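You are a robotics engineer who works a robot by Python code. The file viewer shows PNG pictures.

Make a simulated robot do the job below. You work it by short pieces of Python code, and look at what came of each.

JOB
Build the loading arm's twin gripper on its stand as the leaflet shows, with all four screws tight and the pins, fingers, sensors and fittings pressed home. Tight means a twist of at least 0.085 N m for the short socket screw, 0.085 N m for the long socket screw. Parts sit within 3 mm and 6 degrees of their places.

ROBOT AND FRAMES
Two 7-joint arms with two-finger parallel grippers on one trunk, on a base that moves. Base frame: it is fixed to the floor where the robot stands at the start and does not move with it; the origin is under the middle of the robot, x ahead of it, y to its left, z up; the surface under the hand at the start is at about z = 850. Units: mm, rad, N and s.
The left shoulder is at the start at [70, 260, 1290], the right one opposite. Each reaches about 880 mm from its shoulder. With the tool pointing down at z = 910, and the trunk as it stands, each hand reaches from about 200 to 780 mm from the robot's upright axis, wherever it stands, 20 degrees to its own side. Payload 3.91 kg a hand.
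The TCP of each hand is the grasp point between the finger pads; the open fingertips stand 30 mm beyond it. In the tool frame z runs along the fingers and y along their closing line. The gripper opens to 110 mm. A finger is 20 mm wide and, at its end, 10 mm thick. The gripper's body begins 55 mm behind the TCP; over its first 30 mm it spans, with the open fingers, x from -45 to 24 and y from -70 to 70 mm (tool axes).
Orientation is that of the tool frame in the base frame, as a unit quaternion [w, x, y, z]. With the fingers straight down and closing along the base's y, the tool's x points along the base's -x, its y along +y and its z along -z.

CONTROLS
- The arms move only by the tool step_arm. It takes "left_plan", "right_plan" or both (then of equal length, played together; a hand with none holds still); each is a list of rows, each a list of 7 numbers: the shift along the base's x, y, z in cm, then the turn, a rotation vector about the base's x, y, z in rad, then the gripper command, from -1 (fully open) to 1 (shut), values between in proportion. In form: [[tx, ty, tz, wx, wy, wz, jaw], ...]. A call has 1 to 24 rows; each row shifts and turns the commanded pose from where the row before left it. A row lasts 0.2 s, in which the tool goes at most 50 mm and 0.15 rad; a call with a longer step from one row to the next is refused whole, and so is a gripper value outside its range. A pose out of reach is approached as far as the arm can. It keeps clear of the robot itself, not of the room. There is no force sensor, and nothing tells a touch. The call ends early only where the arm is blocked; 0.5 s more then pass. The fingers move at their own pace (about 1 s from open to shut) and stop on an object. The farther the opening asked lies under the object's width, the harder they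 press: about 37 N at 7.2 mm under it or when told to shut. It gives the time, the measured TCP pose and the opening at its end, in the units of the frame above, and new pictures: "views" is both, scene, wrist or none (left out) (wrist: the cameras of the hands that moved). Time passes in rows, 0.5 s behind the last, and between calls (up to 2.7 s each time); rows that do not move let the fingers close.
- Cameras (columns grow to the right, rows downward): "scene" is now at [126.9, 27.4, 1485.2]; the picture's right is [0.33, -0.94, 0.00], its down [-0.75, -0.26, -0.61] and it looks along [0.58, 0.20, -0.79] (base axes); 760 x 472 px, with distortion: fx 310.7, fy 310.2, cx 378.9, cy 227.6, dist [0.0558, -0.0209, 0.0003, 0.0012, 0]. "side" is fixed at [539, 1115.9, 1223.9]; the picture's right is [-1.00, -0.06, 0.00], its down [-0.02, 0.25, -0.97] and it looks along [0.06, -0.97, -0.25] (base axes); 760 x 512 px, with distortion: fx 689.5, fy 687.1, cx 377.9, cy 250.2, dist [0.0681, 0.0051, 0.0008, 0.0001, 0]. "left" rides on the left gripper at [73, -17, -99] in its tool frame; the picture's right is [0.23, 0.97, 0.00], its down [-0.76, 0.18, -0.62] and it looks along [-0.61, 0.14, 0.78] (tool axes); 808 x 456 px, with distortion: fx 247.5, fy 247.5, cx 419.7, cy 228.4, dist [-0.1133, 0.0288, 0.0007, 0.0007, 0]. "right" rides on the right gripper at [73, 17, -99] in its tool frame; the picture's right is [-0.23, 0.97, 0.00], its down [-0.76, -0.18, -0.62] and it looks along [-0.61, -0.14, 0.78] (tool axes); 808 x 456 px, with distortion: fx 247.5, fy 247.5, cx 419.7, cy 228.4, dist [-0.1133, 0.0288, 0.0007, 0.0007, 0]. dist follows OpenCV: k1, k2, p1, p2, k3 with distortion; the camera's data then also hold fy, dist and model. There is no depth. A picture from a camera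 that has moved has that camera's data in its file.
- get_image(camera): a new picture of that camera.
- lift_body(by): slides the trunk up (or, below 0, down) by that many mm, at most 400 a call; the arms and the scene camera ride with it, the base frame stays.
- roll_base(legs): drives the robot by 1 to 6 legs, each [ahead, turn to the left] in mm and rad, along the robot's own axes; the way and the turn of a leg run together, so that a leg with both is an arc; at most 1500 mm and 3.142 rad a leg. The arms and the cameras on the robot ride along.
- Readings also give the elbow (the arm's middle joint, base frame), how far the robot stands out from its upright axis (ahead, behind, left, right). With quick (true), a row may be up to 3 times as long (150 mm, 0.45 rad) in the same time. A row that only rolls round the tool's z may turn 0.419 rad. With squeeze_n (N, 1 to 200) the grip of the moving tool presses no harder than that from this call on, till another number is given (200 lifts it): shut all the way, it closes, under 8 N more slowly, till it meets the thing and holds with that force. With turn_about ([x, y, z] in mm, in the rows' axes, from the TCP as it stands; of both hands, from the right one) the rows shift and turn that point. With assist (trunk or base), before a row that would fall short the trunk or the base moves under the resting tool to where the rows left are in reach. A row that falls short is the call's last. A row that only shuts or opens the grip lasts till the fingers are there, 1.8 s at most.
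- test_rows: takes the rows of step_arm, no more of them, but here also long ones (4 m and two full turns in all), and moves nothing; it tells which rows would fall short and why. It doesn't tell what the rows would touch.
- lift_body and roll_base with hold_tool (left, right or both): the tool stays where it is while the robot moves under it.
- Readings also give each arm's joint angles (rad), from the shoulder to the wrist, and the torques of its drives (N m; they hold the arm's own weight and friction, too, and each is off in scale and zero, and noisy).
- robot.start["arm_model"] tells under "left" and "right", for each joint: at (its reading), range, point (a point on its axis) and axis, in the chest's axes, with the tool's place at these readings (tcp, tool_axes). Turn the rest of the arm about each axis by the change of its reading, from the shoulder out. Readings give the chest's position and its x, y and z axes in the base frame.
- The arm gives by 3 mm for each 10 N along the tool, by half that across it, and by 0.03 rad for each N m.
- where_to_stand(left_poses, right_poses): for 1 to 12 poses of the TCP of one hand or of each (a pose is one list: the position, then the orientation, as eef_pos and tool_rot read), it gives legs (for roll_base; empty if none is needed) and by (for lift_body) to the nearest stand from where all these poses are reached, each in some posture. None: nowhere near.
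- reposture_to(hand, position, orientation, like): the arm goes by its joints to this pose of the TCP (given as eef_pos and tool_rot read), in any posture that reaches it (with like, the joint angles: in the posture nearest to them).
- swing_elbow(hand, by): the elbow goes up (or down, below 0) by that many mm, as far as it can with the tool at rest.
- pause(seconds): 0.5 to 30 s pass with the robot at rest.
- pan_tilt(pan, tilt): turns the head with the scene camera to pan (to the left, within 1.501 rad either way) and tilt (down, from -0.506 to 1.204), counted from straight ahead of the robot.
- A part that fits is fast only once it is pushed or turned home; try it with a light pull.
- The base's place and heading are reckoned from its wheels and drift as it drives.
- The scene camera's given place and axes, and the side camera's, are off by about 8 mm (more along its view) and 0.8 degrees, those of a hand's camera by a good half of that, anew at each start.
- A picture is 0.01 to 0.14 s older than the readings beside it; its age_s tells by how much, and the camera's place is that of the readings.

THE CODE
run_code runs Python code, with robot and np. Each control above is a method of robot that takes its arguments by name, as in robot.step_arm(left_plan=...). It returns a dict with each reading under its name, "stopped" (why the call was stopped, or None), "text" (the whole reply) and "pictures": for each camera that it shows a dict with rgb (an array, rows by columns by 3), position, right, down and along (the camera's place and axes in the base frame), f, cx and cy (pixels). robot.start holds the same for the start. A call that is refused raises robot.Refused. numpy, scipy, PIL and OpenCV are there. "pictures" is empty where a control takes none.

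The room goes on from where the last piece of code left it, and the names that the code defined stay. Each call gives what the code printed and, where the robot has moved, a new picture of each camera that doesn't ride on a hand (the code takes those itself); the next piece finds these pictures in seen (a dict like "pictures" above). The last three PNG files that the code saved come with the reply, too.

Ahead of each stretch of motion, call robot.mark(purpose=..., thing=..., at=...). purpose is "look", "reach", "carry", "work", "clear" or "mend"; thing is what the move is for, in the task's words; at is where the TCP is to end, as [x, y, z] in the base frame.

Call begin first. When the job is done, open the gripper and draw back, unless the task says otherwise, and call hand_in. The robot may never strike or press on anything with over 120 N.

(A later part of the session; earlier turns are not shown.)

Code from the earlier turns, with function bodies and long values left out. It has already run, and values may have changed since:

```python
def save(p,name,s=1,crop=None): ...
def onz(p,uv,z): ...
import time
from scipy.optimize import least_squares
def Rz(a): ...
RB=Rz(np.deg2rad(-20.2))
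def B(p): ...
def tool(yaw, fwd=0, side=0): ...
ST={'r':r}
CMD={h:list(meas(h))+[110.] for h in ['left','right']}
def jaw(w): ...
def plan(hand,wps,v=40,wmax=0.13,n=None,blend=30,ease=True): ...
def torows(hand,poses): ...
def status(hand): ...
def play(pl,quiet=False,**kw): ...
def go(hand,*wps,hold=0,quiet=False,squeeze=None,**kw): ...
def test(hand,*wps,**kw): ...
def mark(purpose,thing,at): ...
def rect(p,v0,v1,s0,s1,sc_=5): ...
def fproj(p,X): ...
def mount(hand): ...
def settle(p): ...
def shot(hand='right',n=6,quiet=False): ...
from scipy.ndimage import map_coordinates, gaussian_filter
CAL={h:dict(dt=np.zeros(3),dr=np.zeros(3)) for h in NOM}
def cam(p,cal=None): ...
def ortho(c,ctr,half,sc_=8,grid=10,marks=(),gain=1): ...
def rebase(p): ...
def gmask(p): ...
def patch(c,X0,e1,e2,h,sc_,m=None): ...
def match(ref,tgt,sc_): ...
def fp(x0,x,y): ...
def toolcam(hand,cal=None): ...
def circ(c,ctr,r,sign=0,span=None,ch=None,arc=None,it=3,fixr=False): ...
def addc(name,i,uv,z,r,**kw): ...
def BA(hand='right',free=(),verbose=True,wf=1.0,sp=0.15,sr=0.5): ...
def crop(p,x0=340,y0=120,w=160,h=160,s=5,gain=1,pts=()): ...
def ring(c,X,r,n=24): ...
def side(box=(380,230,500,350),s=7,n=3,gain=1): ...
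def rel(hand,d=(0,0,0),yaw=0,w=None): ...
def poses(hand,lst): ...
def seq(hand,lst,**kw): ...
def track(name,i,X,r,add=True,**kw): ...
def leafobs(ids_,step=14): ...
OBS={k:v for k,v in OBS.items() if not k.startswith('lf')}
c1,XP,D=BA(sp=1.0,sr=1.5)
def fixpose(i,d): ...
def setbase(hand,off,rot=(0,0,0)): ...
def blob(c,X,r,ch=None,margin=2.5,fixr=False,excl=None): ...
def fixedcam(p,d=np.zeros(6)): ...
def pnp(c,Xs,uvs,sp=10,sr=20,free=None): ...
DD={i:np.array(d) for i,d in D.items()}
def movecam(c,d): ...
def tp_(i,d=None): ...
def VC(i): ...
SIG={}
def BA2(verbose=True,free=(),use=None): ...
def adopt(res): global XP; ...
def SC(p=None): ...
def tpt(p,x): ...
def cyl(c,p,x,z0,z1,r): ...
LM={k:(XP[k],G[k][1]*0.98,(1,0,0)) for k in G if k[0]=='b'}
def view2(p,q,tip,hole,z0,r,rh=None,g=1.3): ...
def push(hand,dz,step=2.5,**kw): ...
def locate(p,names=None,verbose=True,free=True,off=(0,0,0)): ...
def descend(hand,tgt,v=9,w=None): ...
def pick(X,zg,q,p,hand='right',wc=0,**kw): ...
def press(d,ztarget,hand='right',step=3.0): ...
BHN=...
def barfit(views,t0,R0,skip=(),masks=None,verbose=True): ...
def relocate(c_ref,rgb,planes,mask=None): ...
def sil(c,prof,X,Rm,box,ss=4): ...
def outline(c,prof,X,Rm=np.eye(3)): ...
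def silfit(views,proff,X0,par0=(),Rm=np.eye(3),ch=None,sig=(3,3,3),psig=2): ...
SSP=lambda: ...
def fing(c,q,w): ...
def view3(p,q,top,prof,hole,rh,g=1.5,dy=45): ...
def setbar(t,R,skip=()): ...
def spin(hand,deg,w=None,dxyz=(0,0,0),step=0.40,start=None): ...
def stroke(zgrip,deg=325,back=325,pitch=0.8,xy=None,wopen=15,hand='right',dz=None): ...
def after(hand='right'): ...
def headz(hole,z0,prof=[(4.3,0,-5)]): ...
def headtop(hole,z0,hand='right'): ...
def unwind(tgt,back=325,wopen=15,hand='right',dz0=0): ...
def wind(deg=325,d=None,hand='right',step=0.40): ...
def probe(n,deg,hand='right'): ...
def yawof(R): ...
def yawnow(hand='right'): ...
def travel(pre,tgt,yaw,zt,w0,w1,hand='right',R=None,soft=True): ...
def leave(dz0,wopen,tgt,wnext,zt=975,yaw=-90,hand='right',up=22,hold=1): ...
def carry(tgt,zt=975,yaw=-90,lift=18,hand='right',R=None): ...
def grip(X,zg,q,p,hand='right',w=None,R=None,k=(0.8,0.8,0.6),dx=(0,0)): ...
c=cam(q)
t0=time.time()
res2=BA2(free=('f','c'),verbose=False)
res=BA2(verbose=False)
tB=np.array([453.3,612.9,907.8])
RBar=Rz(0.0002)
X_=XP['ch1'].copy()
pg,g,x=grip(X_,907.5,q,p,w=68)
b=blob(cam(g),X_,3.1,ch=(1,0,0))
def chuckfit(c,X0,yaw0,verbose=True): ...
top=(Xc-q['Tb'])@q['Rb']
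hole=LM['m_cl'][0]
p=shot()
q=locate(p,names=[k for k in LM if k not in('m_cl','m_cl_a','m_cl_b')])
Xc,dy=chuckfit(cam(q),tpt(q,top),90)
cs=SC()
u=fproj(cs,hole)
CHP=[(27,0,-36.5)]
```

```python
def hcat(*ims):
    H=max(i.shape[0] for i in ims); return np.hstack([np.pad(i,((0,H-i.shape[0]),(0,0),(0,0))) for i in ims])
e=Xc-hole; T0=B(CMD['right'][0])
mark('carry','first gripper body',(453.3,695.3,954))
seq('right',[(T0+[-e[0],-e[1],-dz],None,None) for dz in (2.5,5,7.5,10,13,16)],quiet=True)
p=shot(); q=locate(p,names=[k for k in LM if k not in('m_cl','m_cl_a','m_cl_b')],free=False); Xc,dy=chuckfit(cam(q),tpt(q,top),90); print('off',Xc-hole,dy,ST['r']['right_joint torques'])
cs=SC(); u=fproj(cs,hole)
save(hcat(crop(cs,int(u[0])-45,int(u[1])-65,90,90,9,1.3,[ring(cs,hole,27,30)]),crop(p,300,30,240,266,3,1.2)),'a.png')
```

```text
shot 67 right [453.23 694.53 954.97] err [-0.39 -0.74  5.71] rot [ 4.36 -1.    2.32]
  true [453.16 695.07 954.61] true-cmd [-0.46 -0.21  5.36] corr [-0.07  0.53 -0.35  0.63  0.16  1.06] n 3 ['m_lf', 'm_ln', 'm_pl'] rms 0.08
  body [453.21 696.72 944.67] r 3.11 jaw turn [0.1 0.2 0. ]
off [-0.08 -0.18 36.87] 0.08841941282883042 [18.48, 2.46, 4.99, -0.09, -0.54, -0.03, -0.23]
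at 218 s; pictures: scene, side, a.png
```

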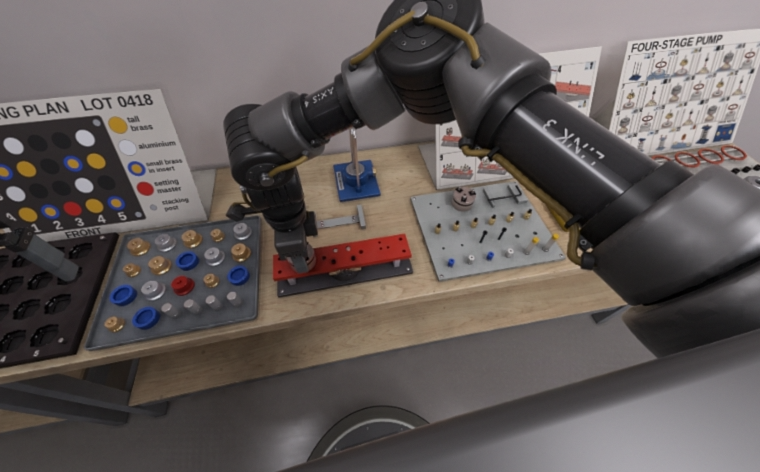

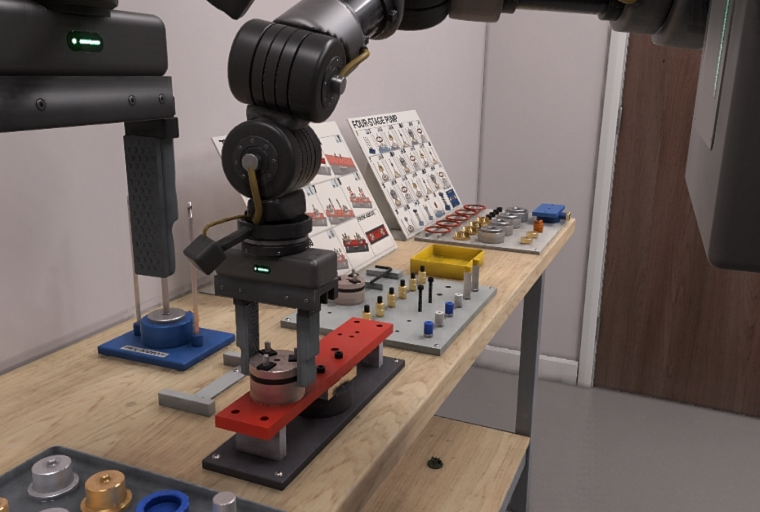

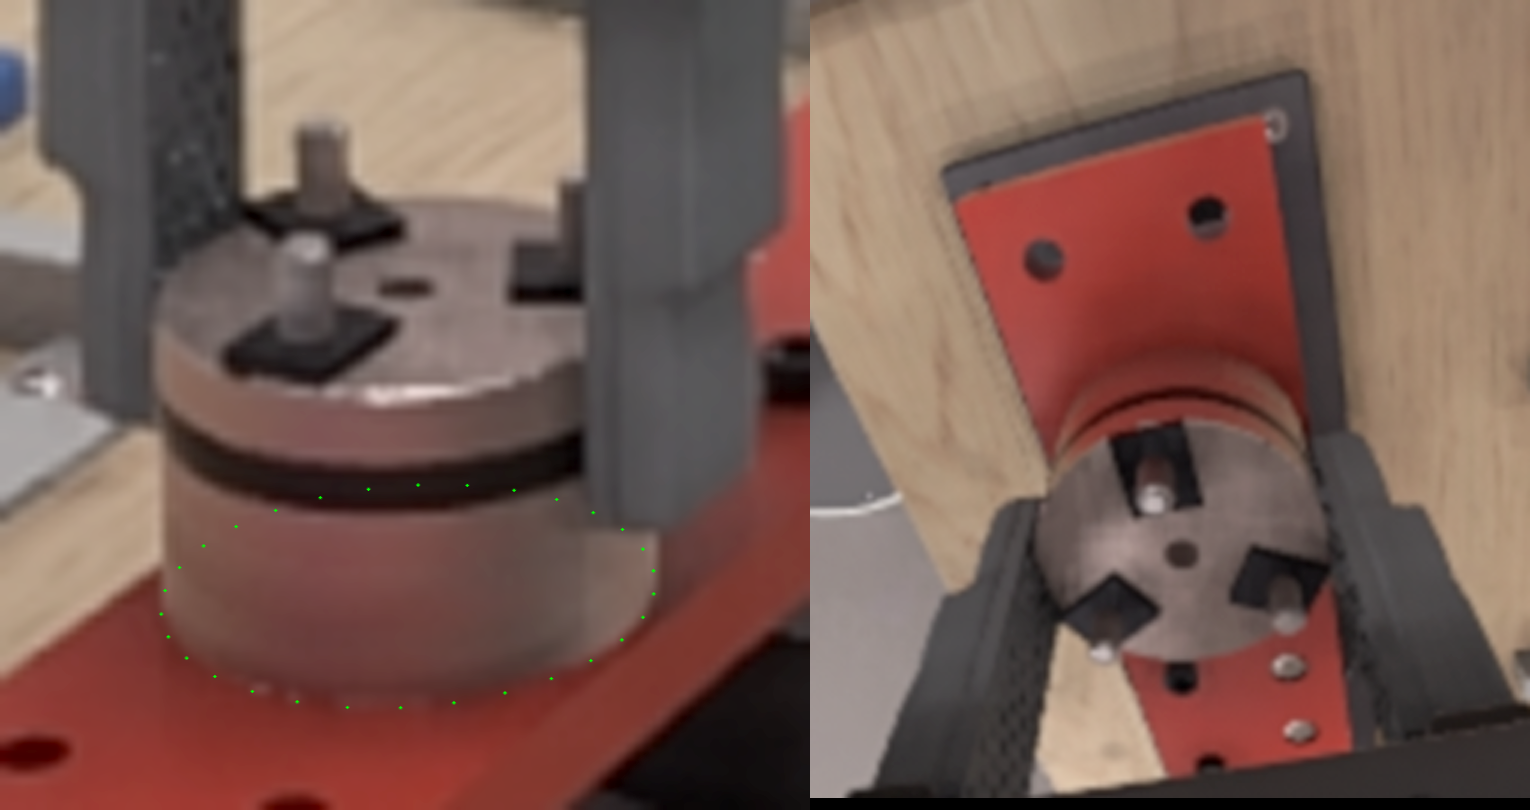

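```python
for k in ('m_cl','m_cl_a','m_cl_b'): LM.pop(k)
X_=XP['ch2'].copy(); LM.pop('ch2')
LM['t_d1']=(np.array([577.7,351.9,860.8]),2.9,None); LM['t_d2']=(np.array([593.6,367.8,860.8]),2.9,None)
mark('reach','second gripper body',(*X_[:2],907))
leave(4.5,68,(X_[0],X_[1]+0.5,950),68,zt=995,up=38)
p=shot(); q=locate(p); chuckfit(cam(q),X_,270)
pg,g,x=grip(X_,907.5,q,p,w=68)
Xc,dy=chuckfit(cam(g),X_,270); top=(Xc-g['Tb'])@g['Rb']; print(top)
hole=LM['m_cr'][0]
for k in ('m_cr','m_cr_a','m_cr_b'): LM.pop(k)
mark('carry','second gripper body',(*hole[:2],954))
carry((hole[0]+0.2,hole[1]-top[0]-0.1,hole[2]+top[2]+36.6+6+5),zt=982,lift=20)
p=shot(); q=locate(p); Xc,dy=chuckfit(cam(q),tpt(q,top),270); print('off',Xc-hole,dy)
cs=SC(); u=fproj(cs,hole)
save(hcat(crop(cs,int(u[0])-45,int(u[1])-75,90,100,8,1.3,outline(cs,CHP,Xc)),crop(p,300,30,240,266,3,1.2)),'a.png')
```

```text
right B=[577.92 286.79 951.9 ] err=[ 0.46 -1.7   1.9 ] rot=[ 4.42 -0.65  1.57] w=67.6 q=[ 1.7   0.6  -2.17  1.36 -1.07  0.22 -2.31]
shot 68 right [578.05 286.77 951.28] err [ 0.59 -1.72  1.28] rot [ 3.88 -2.21 -0.25]
  true [577.46 287.37 951.16] true-cmd [ 0.   -1.13  1.16] corr [-0.59  0.6  -0.12  0.76  0.72  2.12] n 7  rms 0.18
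  body [577.73 288.34 897.59] r 3.03 jaw turn [-0.1 -0.2  0.3]
  true [577.23 288.86 907.57] true-cmd [-0.23 -0.04  0.76] corr [-0.47 -0.38 -0.11  1.49  0.1   1.47] n 7  rms 0.22
  part in tool [-0.91  0.2   9.98] w 53.7
  body [577.37 288.34 897.59] r 3.07 jaw turn [-0.1  0.3  0.1]
[-0.56  0.11  9.98]
right B=[451.92 529.62 964.9 ] err=[-1.6   0.26 -0.48] rot=[2.78 0.5  1.57] w=53.7 q=[ 1.69  0.25 -1.97  1.83 -1.18  0.02 -1.53]
shot 70 right [454.21 528.5  965.53] err [ 0.69 -0.86  0.15] rot [ 4.94 -0.77  0.43]
  true [453.47 528.71 966.72] true-cmd [-0.05 -0.65  1.35] corr [-0.74  0.21  1.2   0.09  0.11  0.  ] n 2 ['m_sr', 'm_pr'] rms 0.13
  body [453.45 528.21 956.74] r 3.02 jaw turn [0.1 0.1 0.1]
off [ 0.13 -0.69 48.94] 0.10649338103942958
at 228 s; pictures: scene, side, a.png
```

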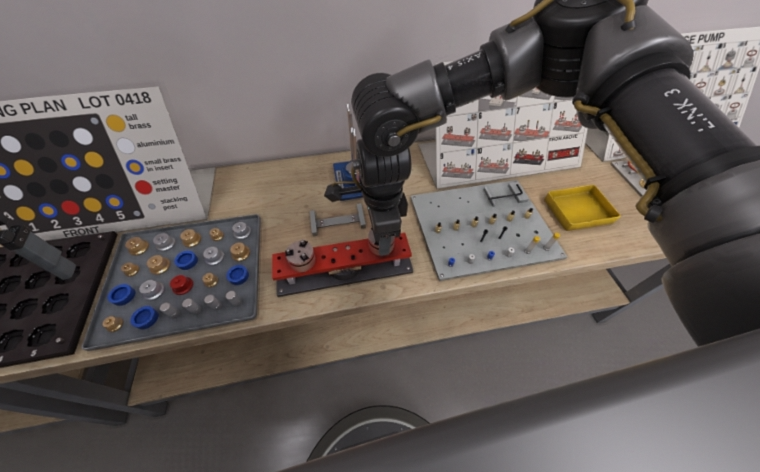

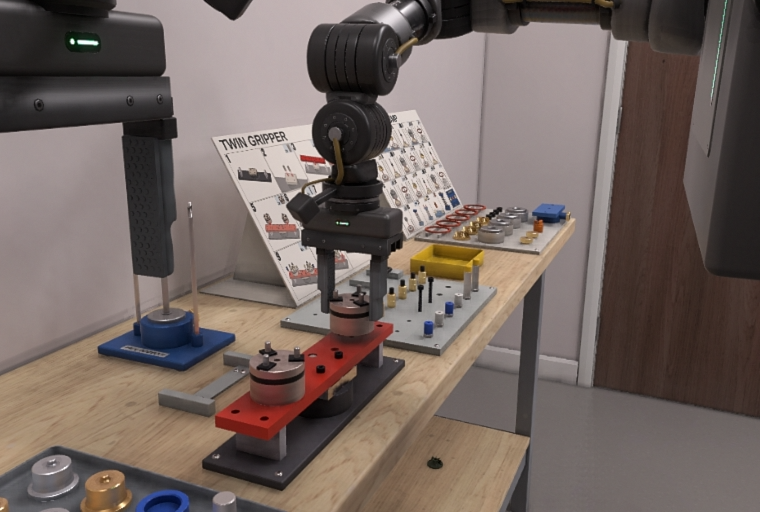

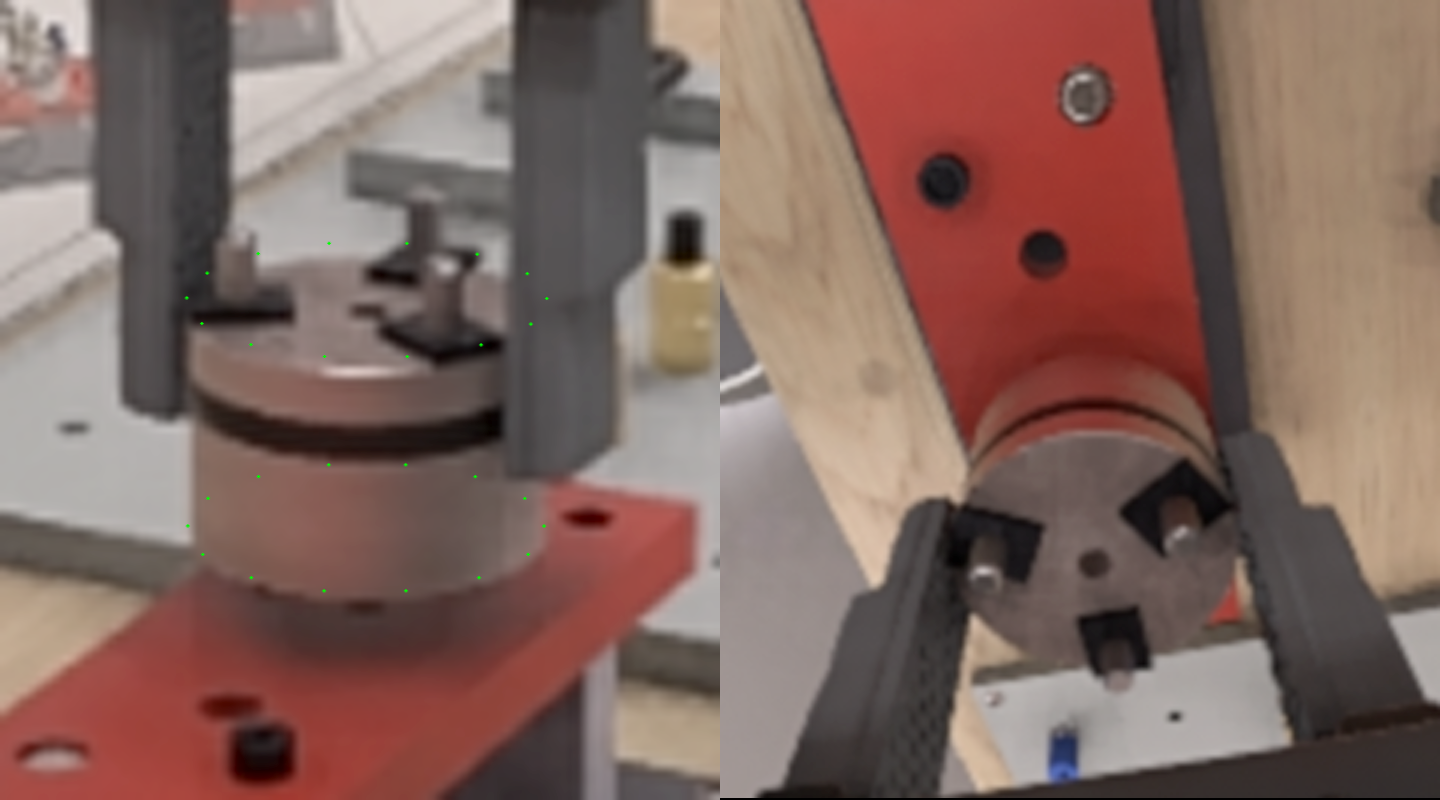

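```python
def refine(p,extra,verbose=True,free=True):
    i=p['id']; nm=[k for k in LM if i in OBS.get(k,{})]; Xs=np.array([LM[k][0] for k in nm]); uvs=np.array([OBS[k][i] for k in nm]); dc=B(p['cmd'][0])-p['Tb']
    sc_=np.array([0.8,0.8,0.9]) if free else np.array([2,2,1e3])
    def f(d):
        q=tp_(i,d); r_=[((fproj(cam(q),Xs)-uvs)/0.25).ravel()] if nm else []
        return np.concatenate(r_+[(fproj(c,tpt(q,x))-uv)/0.15 for c,x,uv in extra]+[d[:3]/0.9,(d[:3]-dc)/sc_,d[3:]/1.3])
    s=least_squares(f,DD[i],loss='soft_l1',f_scale=2); DD[i]=s.x; q=tp_(i)
    if verbose: print('  refined',q['Tb'],'true-cmd',q['Tb']-B(p['cmd'][0]),'res',s.fun[:-9])
    return q
top=(Xc-q['Tb'])@q['Rb']; b=blob(cs,Xc-[0,0,1.5],3.1,ch=(1,0,0),margin=2); print(b)
q=refine(p,[(cs,top,fproj(cs,b[0]))]); e=tpt(q,top)-hole; print(e)
T0=B(CMD['right'][0])
seq('right',[(T0+[-e[0],-e[1],-dz],None,None) for dz in (2.5,5,7.5,10,12.5,15)],quiet=True)
p=shot(); q=locate(p,free=False); cs=SC(); b=blob(cs,hole+[0,0,36.6],3.1,ch=(1,0,0),margin=2); q=refine(p,[(cs,top,fproj(cs,b[0]))],free=False); print('off',tpt(q,top)-hole,ST['r']['right_joint torques'])
save(hcat(crop(cs,int(u[0])-45,int(u[1])-65,90,90,9,1.3,[ring(cs,hole,27,30)])),'a.png')
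```

```text
(array([449.65, 531.84, 955.24]), np.float64(3.665941106408546), np.float64(0.2481540698467712))
  refined [453.08 528.27 963.65] true-cmd [-0.43 -1.09 -1.73] res [-0.09  2.44  1.45 -3.19 -7.27 -1.07]
[-0.24 -1.12 45.87]
shot 71 right [454.75 529.78 955.42] err [ 0.99 -0.7   5.04] rot [ 4.97 -1.23  2.21]
  true [454.01 530.33 957.08] true-cmd [ 0.25 -0.15  6.71] corr [-0.74  0.55  1.67  0.13  0.09  0.52] n 2 ['m_sr', 'm_pr'] rms 0.11
  refined [453.85 530.02 953.94] true-cmd [ 0.09 -0.46  3.57] res [-0.36  3.94  0.17 -1.51  0.27 -0.86]
off [ 0.52  0.62 36.16] [19.62, 0.56, 6.93, 0.12, 0.35, -0.66, -0.19]
at 229 s; pictures: scene, side, a.png
```

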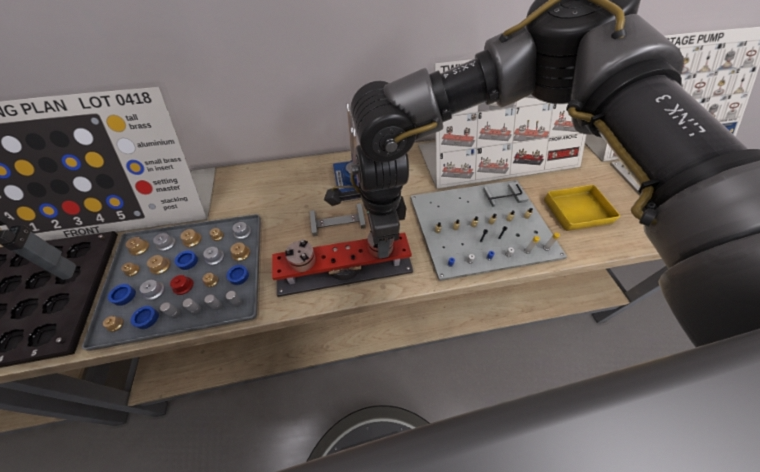

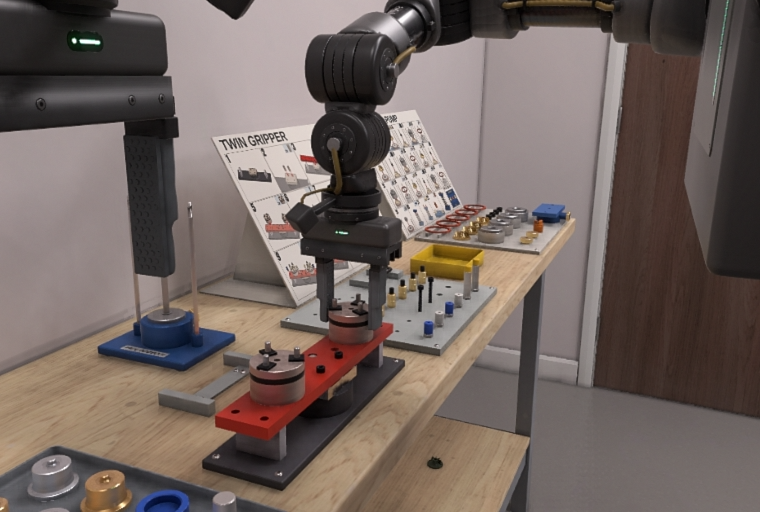

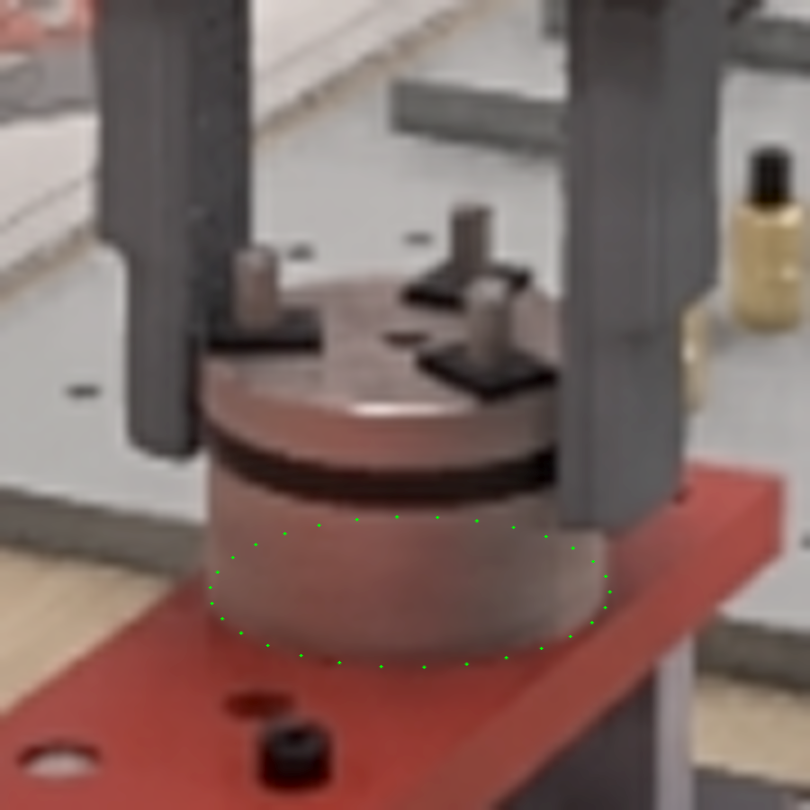

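```python
LM['t_d3']=(np.array([577.5,272.1,860.8]),2.9,None); LM['t_d4']=(np.array([593.5,288.1,860.8]),2.9,None)
X_=np.array([454.6,285.7,902.5])
mark('reach','first long socket screw',(*X_[:2],928))
leave(4,68,(X_[0],X_[1]+0.7,948),18,zt=995,up=38,yaw=-120)
p=shot(); q=locate(p); cs=SC()
LSP=lambda:[(4.3,0,-5.2),(2.45,-5.2,-41.7)]
print(silfit([cam(q)],LSP,X_,sig=(3,3,0.05)))
for nm,h in (('L',tB+[0,84,36.6]),('R',tB+[0,-84,36.6])): print(nm,blob(cs,h,3.1,ch=(1,0,0),margin=1.5))
save(hcat(crop(cs,240,295,160,120,7,1.2),crop(p,392,130,60,84,10,1.3,outline(cam(q),LSP(),X_))),'a.png')
```

```text
right B=[455.89 287.72 948.  ] err=[1.29 1.32 0.  ] rot=[-4.11  1.77  3.24] w=17.9 q=[ 1.7   0.83 -2.09  1.91 -1.15 -0.05 -1.53]
shot 72 right [455.55 287.41 948.04] err [0.95 1.01 0.04] rot [-1.89  2.69  3.25]
  true [456.05 287.   947.61] true-cmd [ 1.45  0.6  -0.39] corr [ 0.5  -0.42 -0.43 -0.84  0.81  1.43] n 8  rms 0.22
(array([455.16, 286.22, 903.1 ]), array([], dtype=float64), np.float64(9.980965188256693))
L (array([452.48, 697.32, 944.4 ]), np.float64(3.0458260739077363), np.float64(0.054663690579494016))
R (array([452.  , 531.06, 944.4 ]), np.float64(3.0567826474392827), np.float64(0.0881561156427589))
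at 232 s; pictures: scene, side, a.png
```

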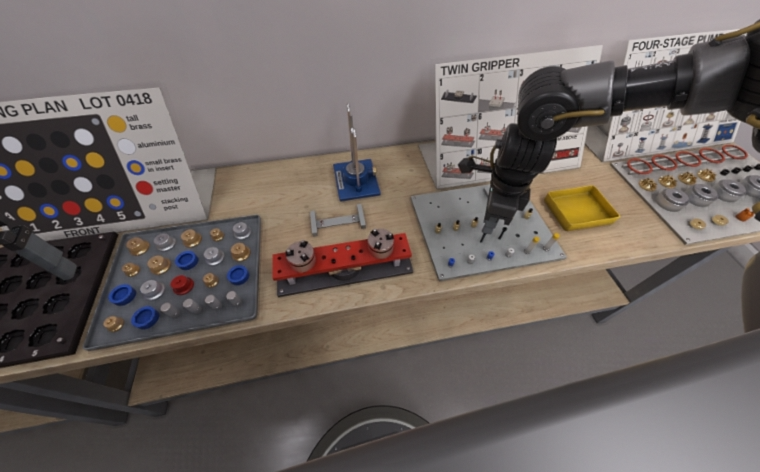

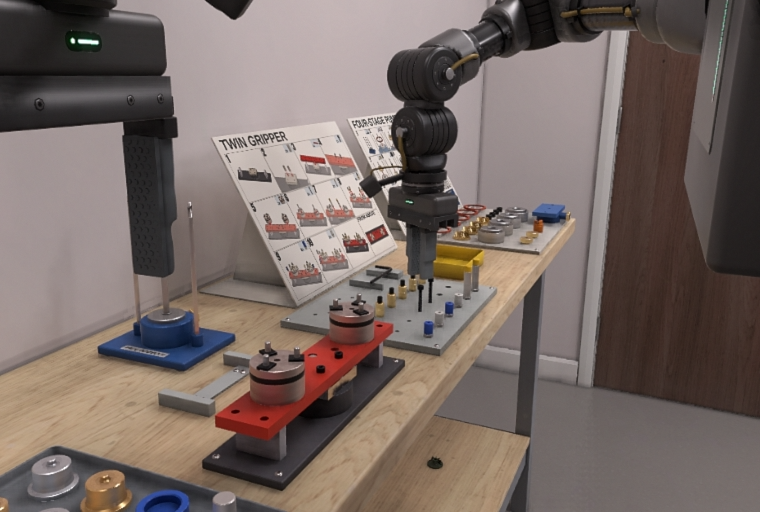

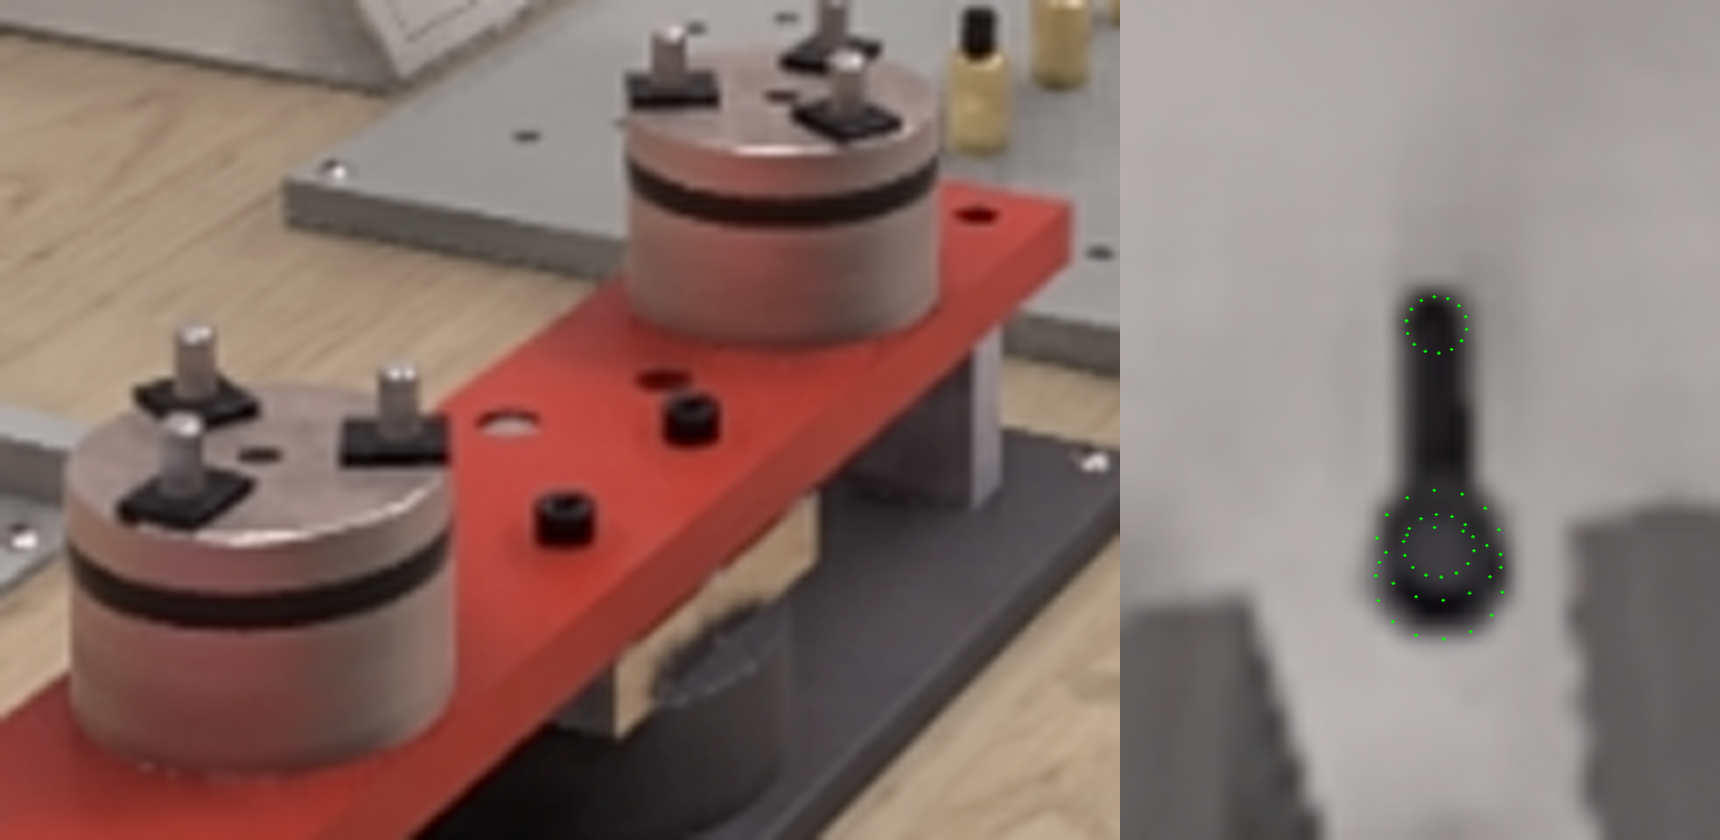

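```python
X_=np.array([454.8,285.9,902.4])
pg,g,x=grip(X_,927.6,q,p,w=16)
top=np.array([x[0],0,x[2]]); LSF=[(4.25,0,-5.2),(2.45,-5.2,-48)]; tip=top+[0,0,48]
HR=tB+[0,-84,36.0]; HL=tB+[0,84,36.0]; hole=HR
mark('carry','first long socket screw',(hole[0],hole[1],980))
Rn=RB.T@tool(-60); t_=hole+[0,0,8]-Rn@tip
carry(t_,zt=1045,yaw=-60,lift=18)
p=shot(); q=locate(p); print('tip-hole',tpt(q,tip)-hole)
def view4(p,q,top,prof,hole,rh,g=1.4,dy=70):
    cs=SC(); u=fproj(cs,hole); c=cam(q); Rm=q['Rb']@np.diag([1,-1,-1.]); X_=tpt(q,top)
    return hcat(crop(cs,int(u[0])-30,int(u[1])-dy,60,dy+14,11,1.3,outline(cs,prof,X_,Rm)+[ring(cs,hole,rh,16)]),crop(p,385,130,70,92,10,g,outline(c,prof,X_,Rm)+[ring(c,hole,rh,16)]))
save(view4(p,q,top,LSF,hole,3.1),'a.png')
```

```text
true [454.01 286.88 927.24] true-cmd [ 0.38  1.45 -0.59] corr [-0.39 -0.08  1.1  -0.42  0.36  1.29] n 7  rms 0.14
  part in tool [-0.33  1.2  24.84] w 8.6
right B=[ 452.1   528.84 1024.9 ] err=[-1.04 -0.35  0.26] rot=[-4.44 -0.52 -4.06] w=8.6 q=[ 1.85  0.24 -2.    1.89 -1.15  0.15 -1.99]
shot 74 right [ 452.51  528.94 1024.82] err [-0.62 -0.24  0.18] rot [-3.4   1.05 -2.7 ]
  true [ 452.24  528.65 1025.65] true-cmd [-0.89 -0.53  1.  ] corr [-0.27 -0.29  0.82 -0.12  0.32  1.  ] n 3 ['m_sr', 'm_pl', 'm_pr'] rms 0.16
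tip-hole [-0.99 -0.79  9.01]
at 238 s; pictures: scene, side, a.png
```

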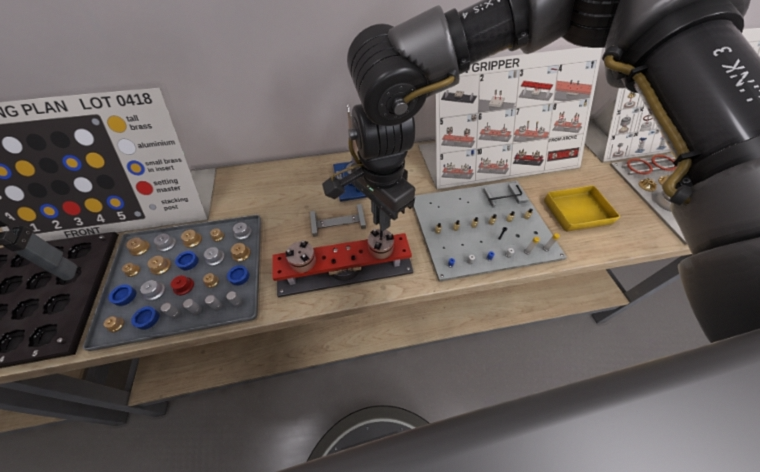

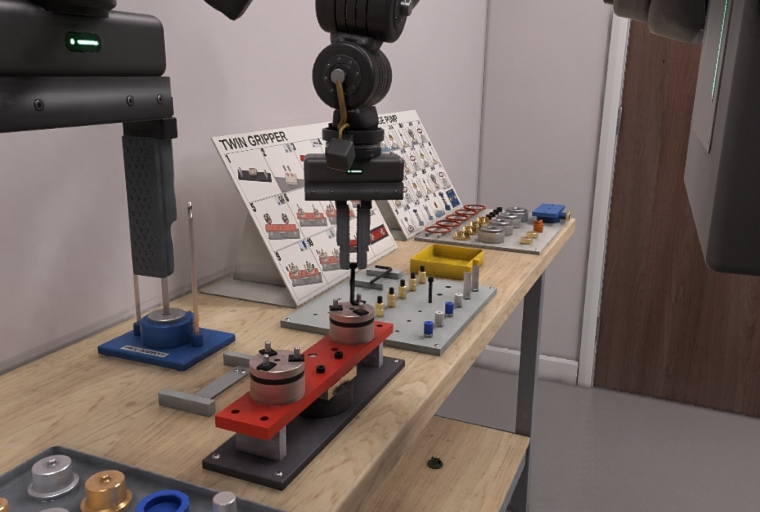

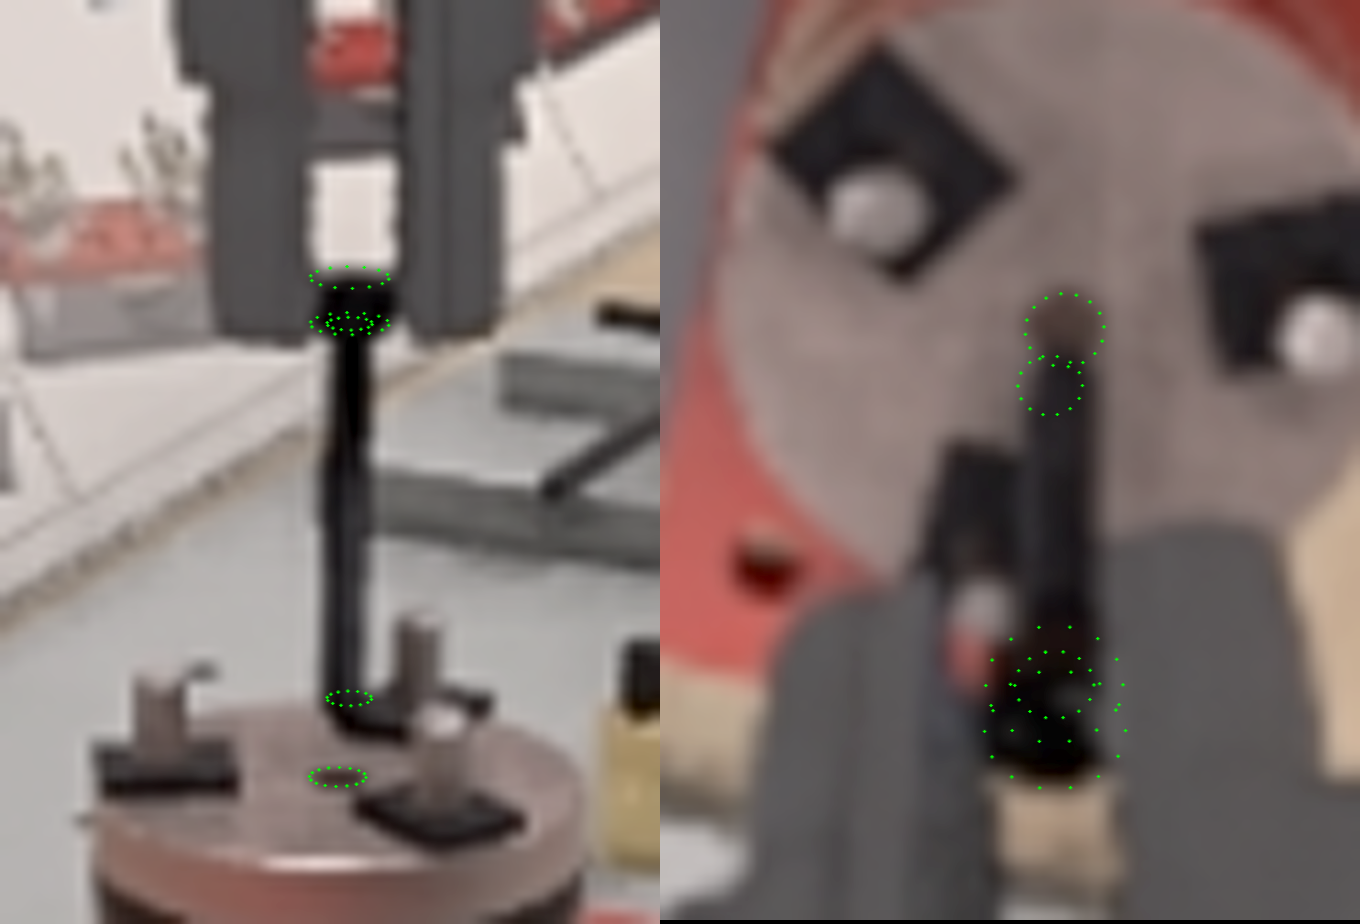

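```python
T0=B(CMD['right'][0]); e_tip=np.array([-0.5,-0.13]); e_head=(tpt(q,top)-hole)[:2]; print(e_head)
mark('carry','first long socket screw',(hole[0],hole[1],981))
rows=[]
for dz in (3,6.5,10,15,21,27,33,38,41.5,44):
    s=np.clip((dz-10)/30,0,1); e=(1-s)*e_tip+s*e_head; rows.append((T0-[e[0],e[1],dz],None,None))
seq('right',rows,quiet=True)
p=shot(); q=locate(p,free=False); print('head-hole',tpt(q,top)-hole,ST['r']['right_joint torques'])
save(view4(p,q,top,LSF[:1],hole,3.1,dy=50),'a.png')
```

```text
[-0.93 -0.62]
shot 75 right [453.22 528.43 980.1 ] err [-0.85 -1.37 -0.54] rot [ 3.9   0.77 -2.67]
  true [453.44 528.82 981.37] true-cmd [-0.63 -0.99  0.72] corr [ 0.22  0.39  1.26  0.25 -0.01  0.98] n 4 ['m_sr', 'blue1', 'm_pl', 'm_pr'] rms 0.23
head-hole [ 0.28 -0.26 12.72] [21.66, 2.76, 7.91, -0.31, -0.06, -0.38, -0.21]
at 241 s; pictures: scene, side, a.png
```

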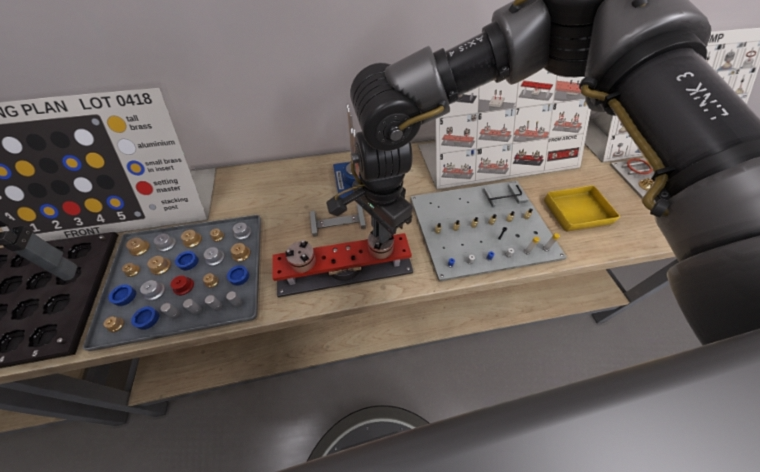

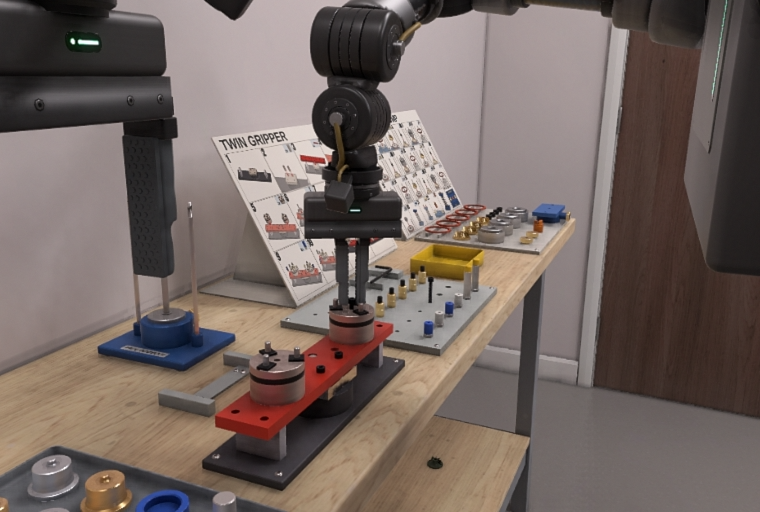

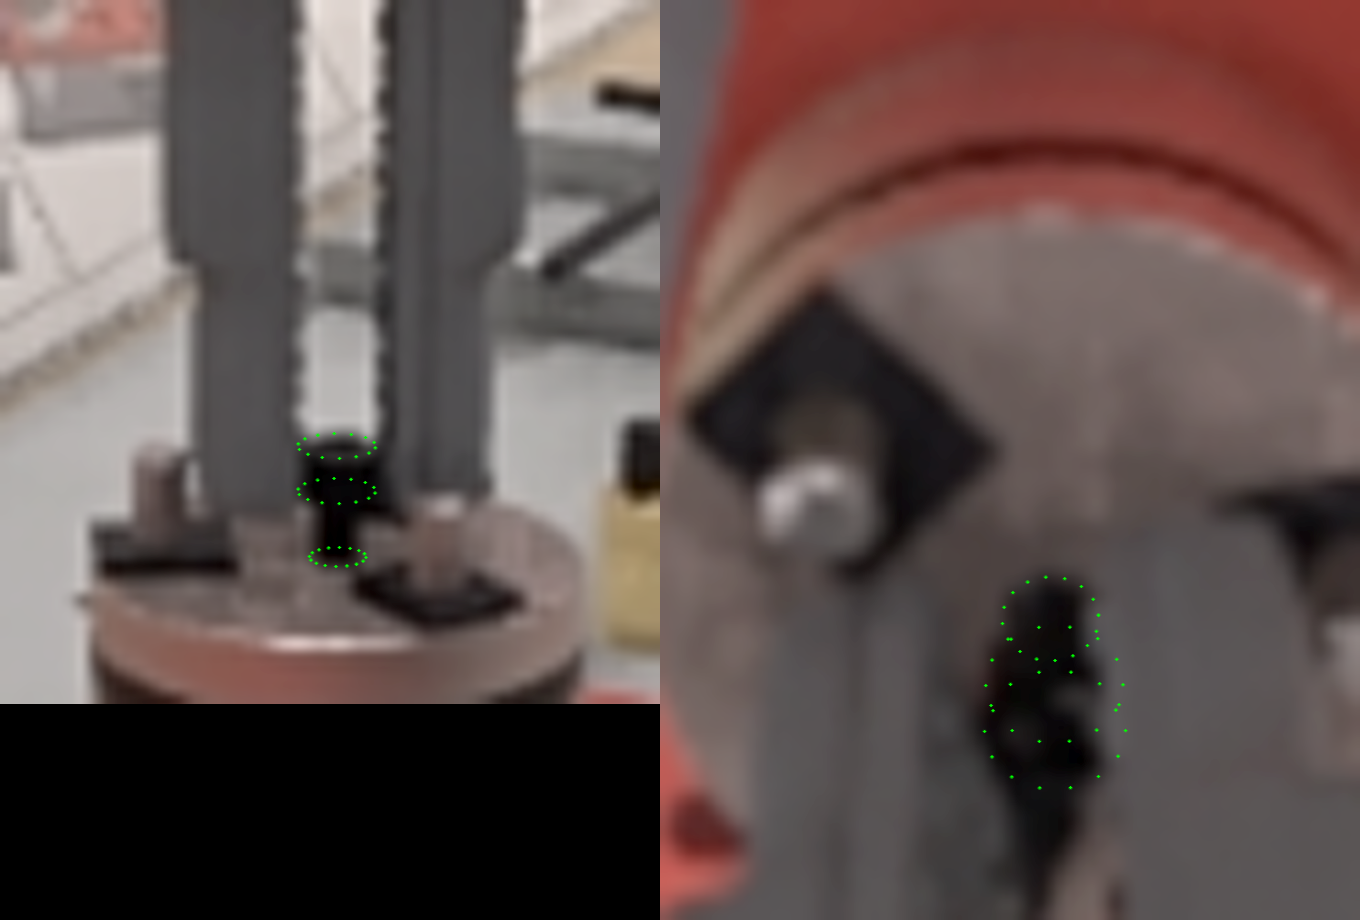

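```python
T0=B(CMD['right'][0]); ey=np.array([np.cos(np.pi/6),np.sin(np.pi/6),0])
mark('work','first long socket screw',(hole[0],hole[1],984))
axc=hole[:2]+[0.55,0.9]
seq('right',[(T0-[0,0,1.5],None,0),(T0-0.7*ey-[0,0,0.5],None,11.8),(None,None,11.8),(None,None,11.8),(T0-0.7*ey+[0,0,5],None,11.8),((*axc,991),None,11.8)],quiet=True)
LSH=lambda:[(4.3,0,-5.2),(2.45,-5.2,-9)]
def headside(hole,z0,cs=None):
    cs=cs or SC(); img=cs['rgb'].astype(float).mean(2); d=hole-cs['position']; d[2]=0; d/=np.linalg.norm(d); lat=np.array([-d[1],d[0],0])
    zs=np.arange(z0-3,z0+3.5,0.05); P_=np.array([[np.r_[hole[:2],z]+d*np.sqrt(4.2**2-s*s)+lat*s for z in zs] for s in (-1.5,0,1.5)]); uv=fproj(cs,P_)
    pr=map_coordinates(img,[uv[...,1],uv[...,0]],order=3).mean(0); g=np.gradient(gaussian_filter(pr,4)); return zs[g.argmax()]
p=shot(); q=locate(p); cs=SC(); print('head top by side',headside(hole,955.5,cs),'short screw ref',headside(np.array([439.4,591.6,907.8]),913,cs))
save(view4(p,q,(hole+[0,0,12]-q['Tb'])@q['Rb'],LSF[:1],hole,3.1,dy=50),'a.png')
```

```text
shot 76 right [453.41 529.5  990.32] err [-0.44 -0.3  -0.68] rot [ 2.85 -1.09 -3.84]
  true [453.71 529.94 990.9 ] true-cmd [-0.14  0.14 -0.1 ] corr [ 0.3   0.44  0.58  0.35 -0.05  1.49] n 4 ['m_sr', 'blue1', 'm_pl', 'm_pr'] rms 0.35
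head top by side 954.4999999999982 short screw ref 912.6999999999975
at 243 s; pictures: scene, side, a.png
```

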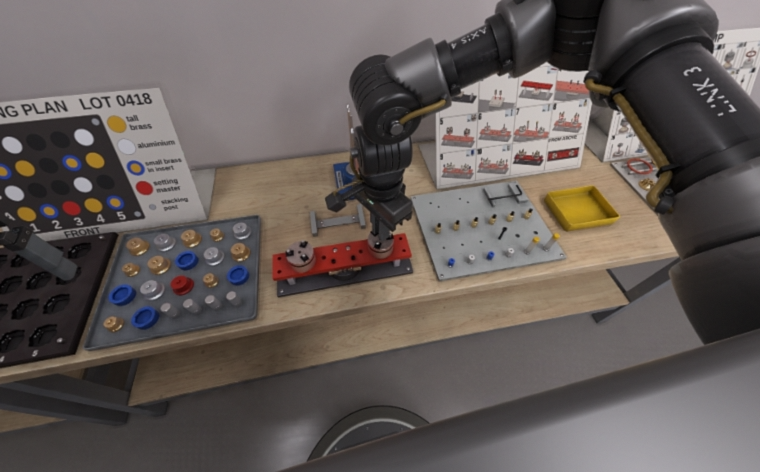

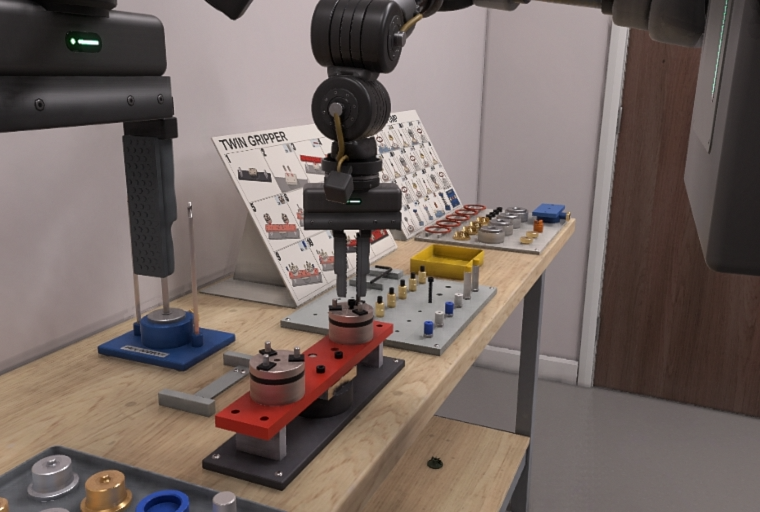

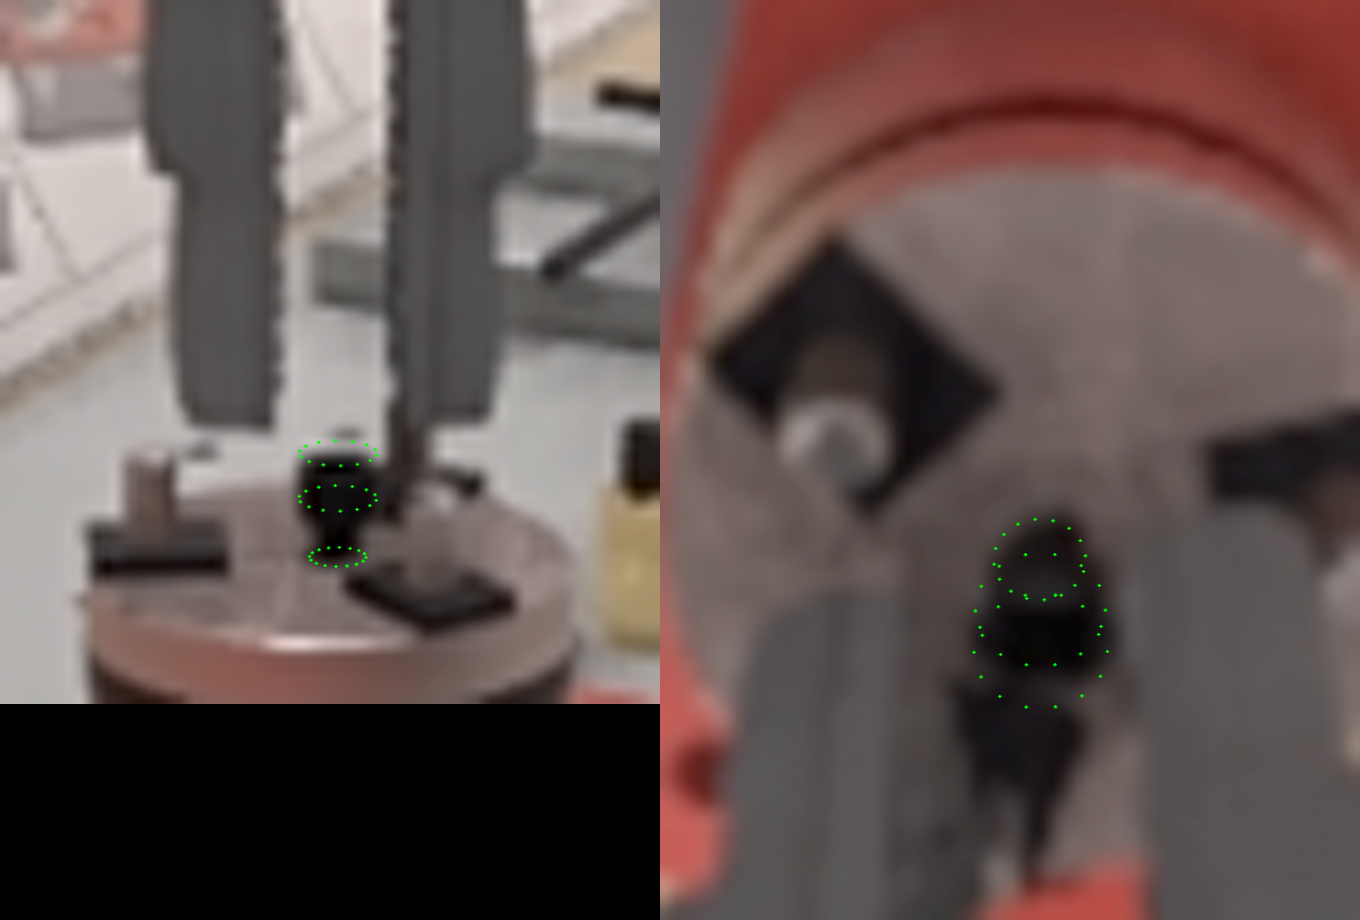

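```python
def jawpins(ctr,a0,z=958.3,r=19.05): return [np.array([ctr[0]+r*np.cos(np.deg2rad(a0+120*j)),ctr[1]+r*np.sin(np.deg2rad(a0+120*j)),z]) for j in range(3)]
for i in (74,75,76):
    c=VC(i); out=[]
    for X_ in jawpins(hole,270):
        try: out.append(circ(c,X_,2.8,sign=-1,span=1.2)[0]-X_)
        except Exception: pass
    print(i,out)
save(hcat(*[ortho(VC(i),(*hole[:2],958.3),32,10,marks=[(*x[:2],3) for x in jawpins(hole,270)]+[(*VC(i)['position'][:2],0.1),(*tp_(i)['Tb'][:2],14.1)]) for i in (74,76)]),'a.png')
```

```text
74 [array([-1.32,  0.67,  0.  ]), array([-0.43,  1.62,  0.  ]), array([-0.71,  1.4 ,  0.  ])]
75 [array([-1.49, -0.94,  0.  ]), array([0.23, 1.66, 0.  ]), array([-0.47,  1.31,  0.  ])]
76 [array([-0.13,  0.67,  0.  ]), array([1.11, 2.07, 0.  ]), array([0.3 , 1.94, 0.  ])]
at 243 s; pictures: a.png
```

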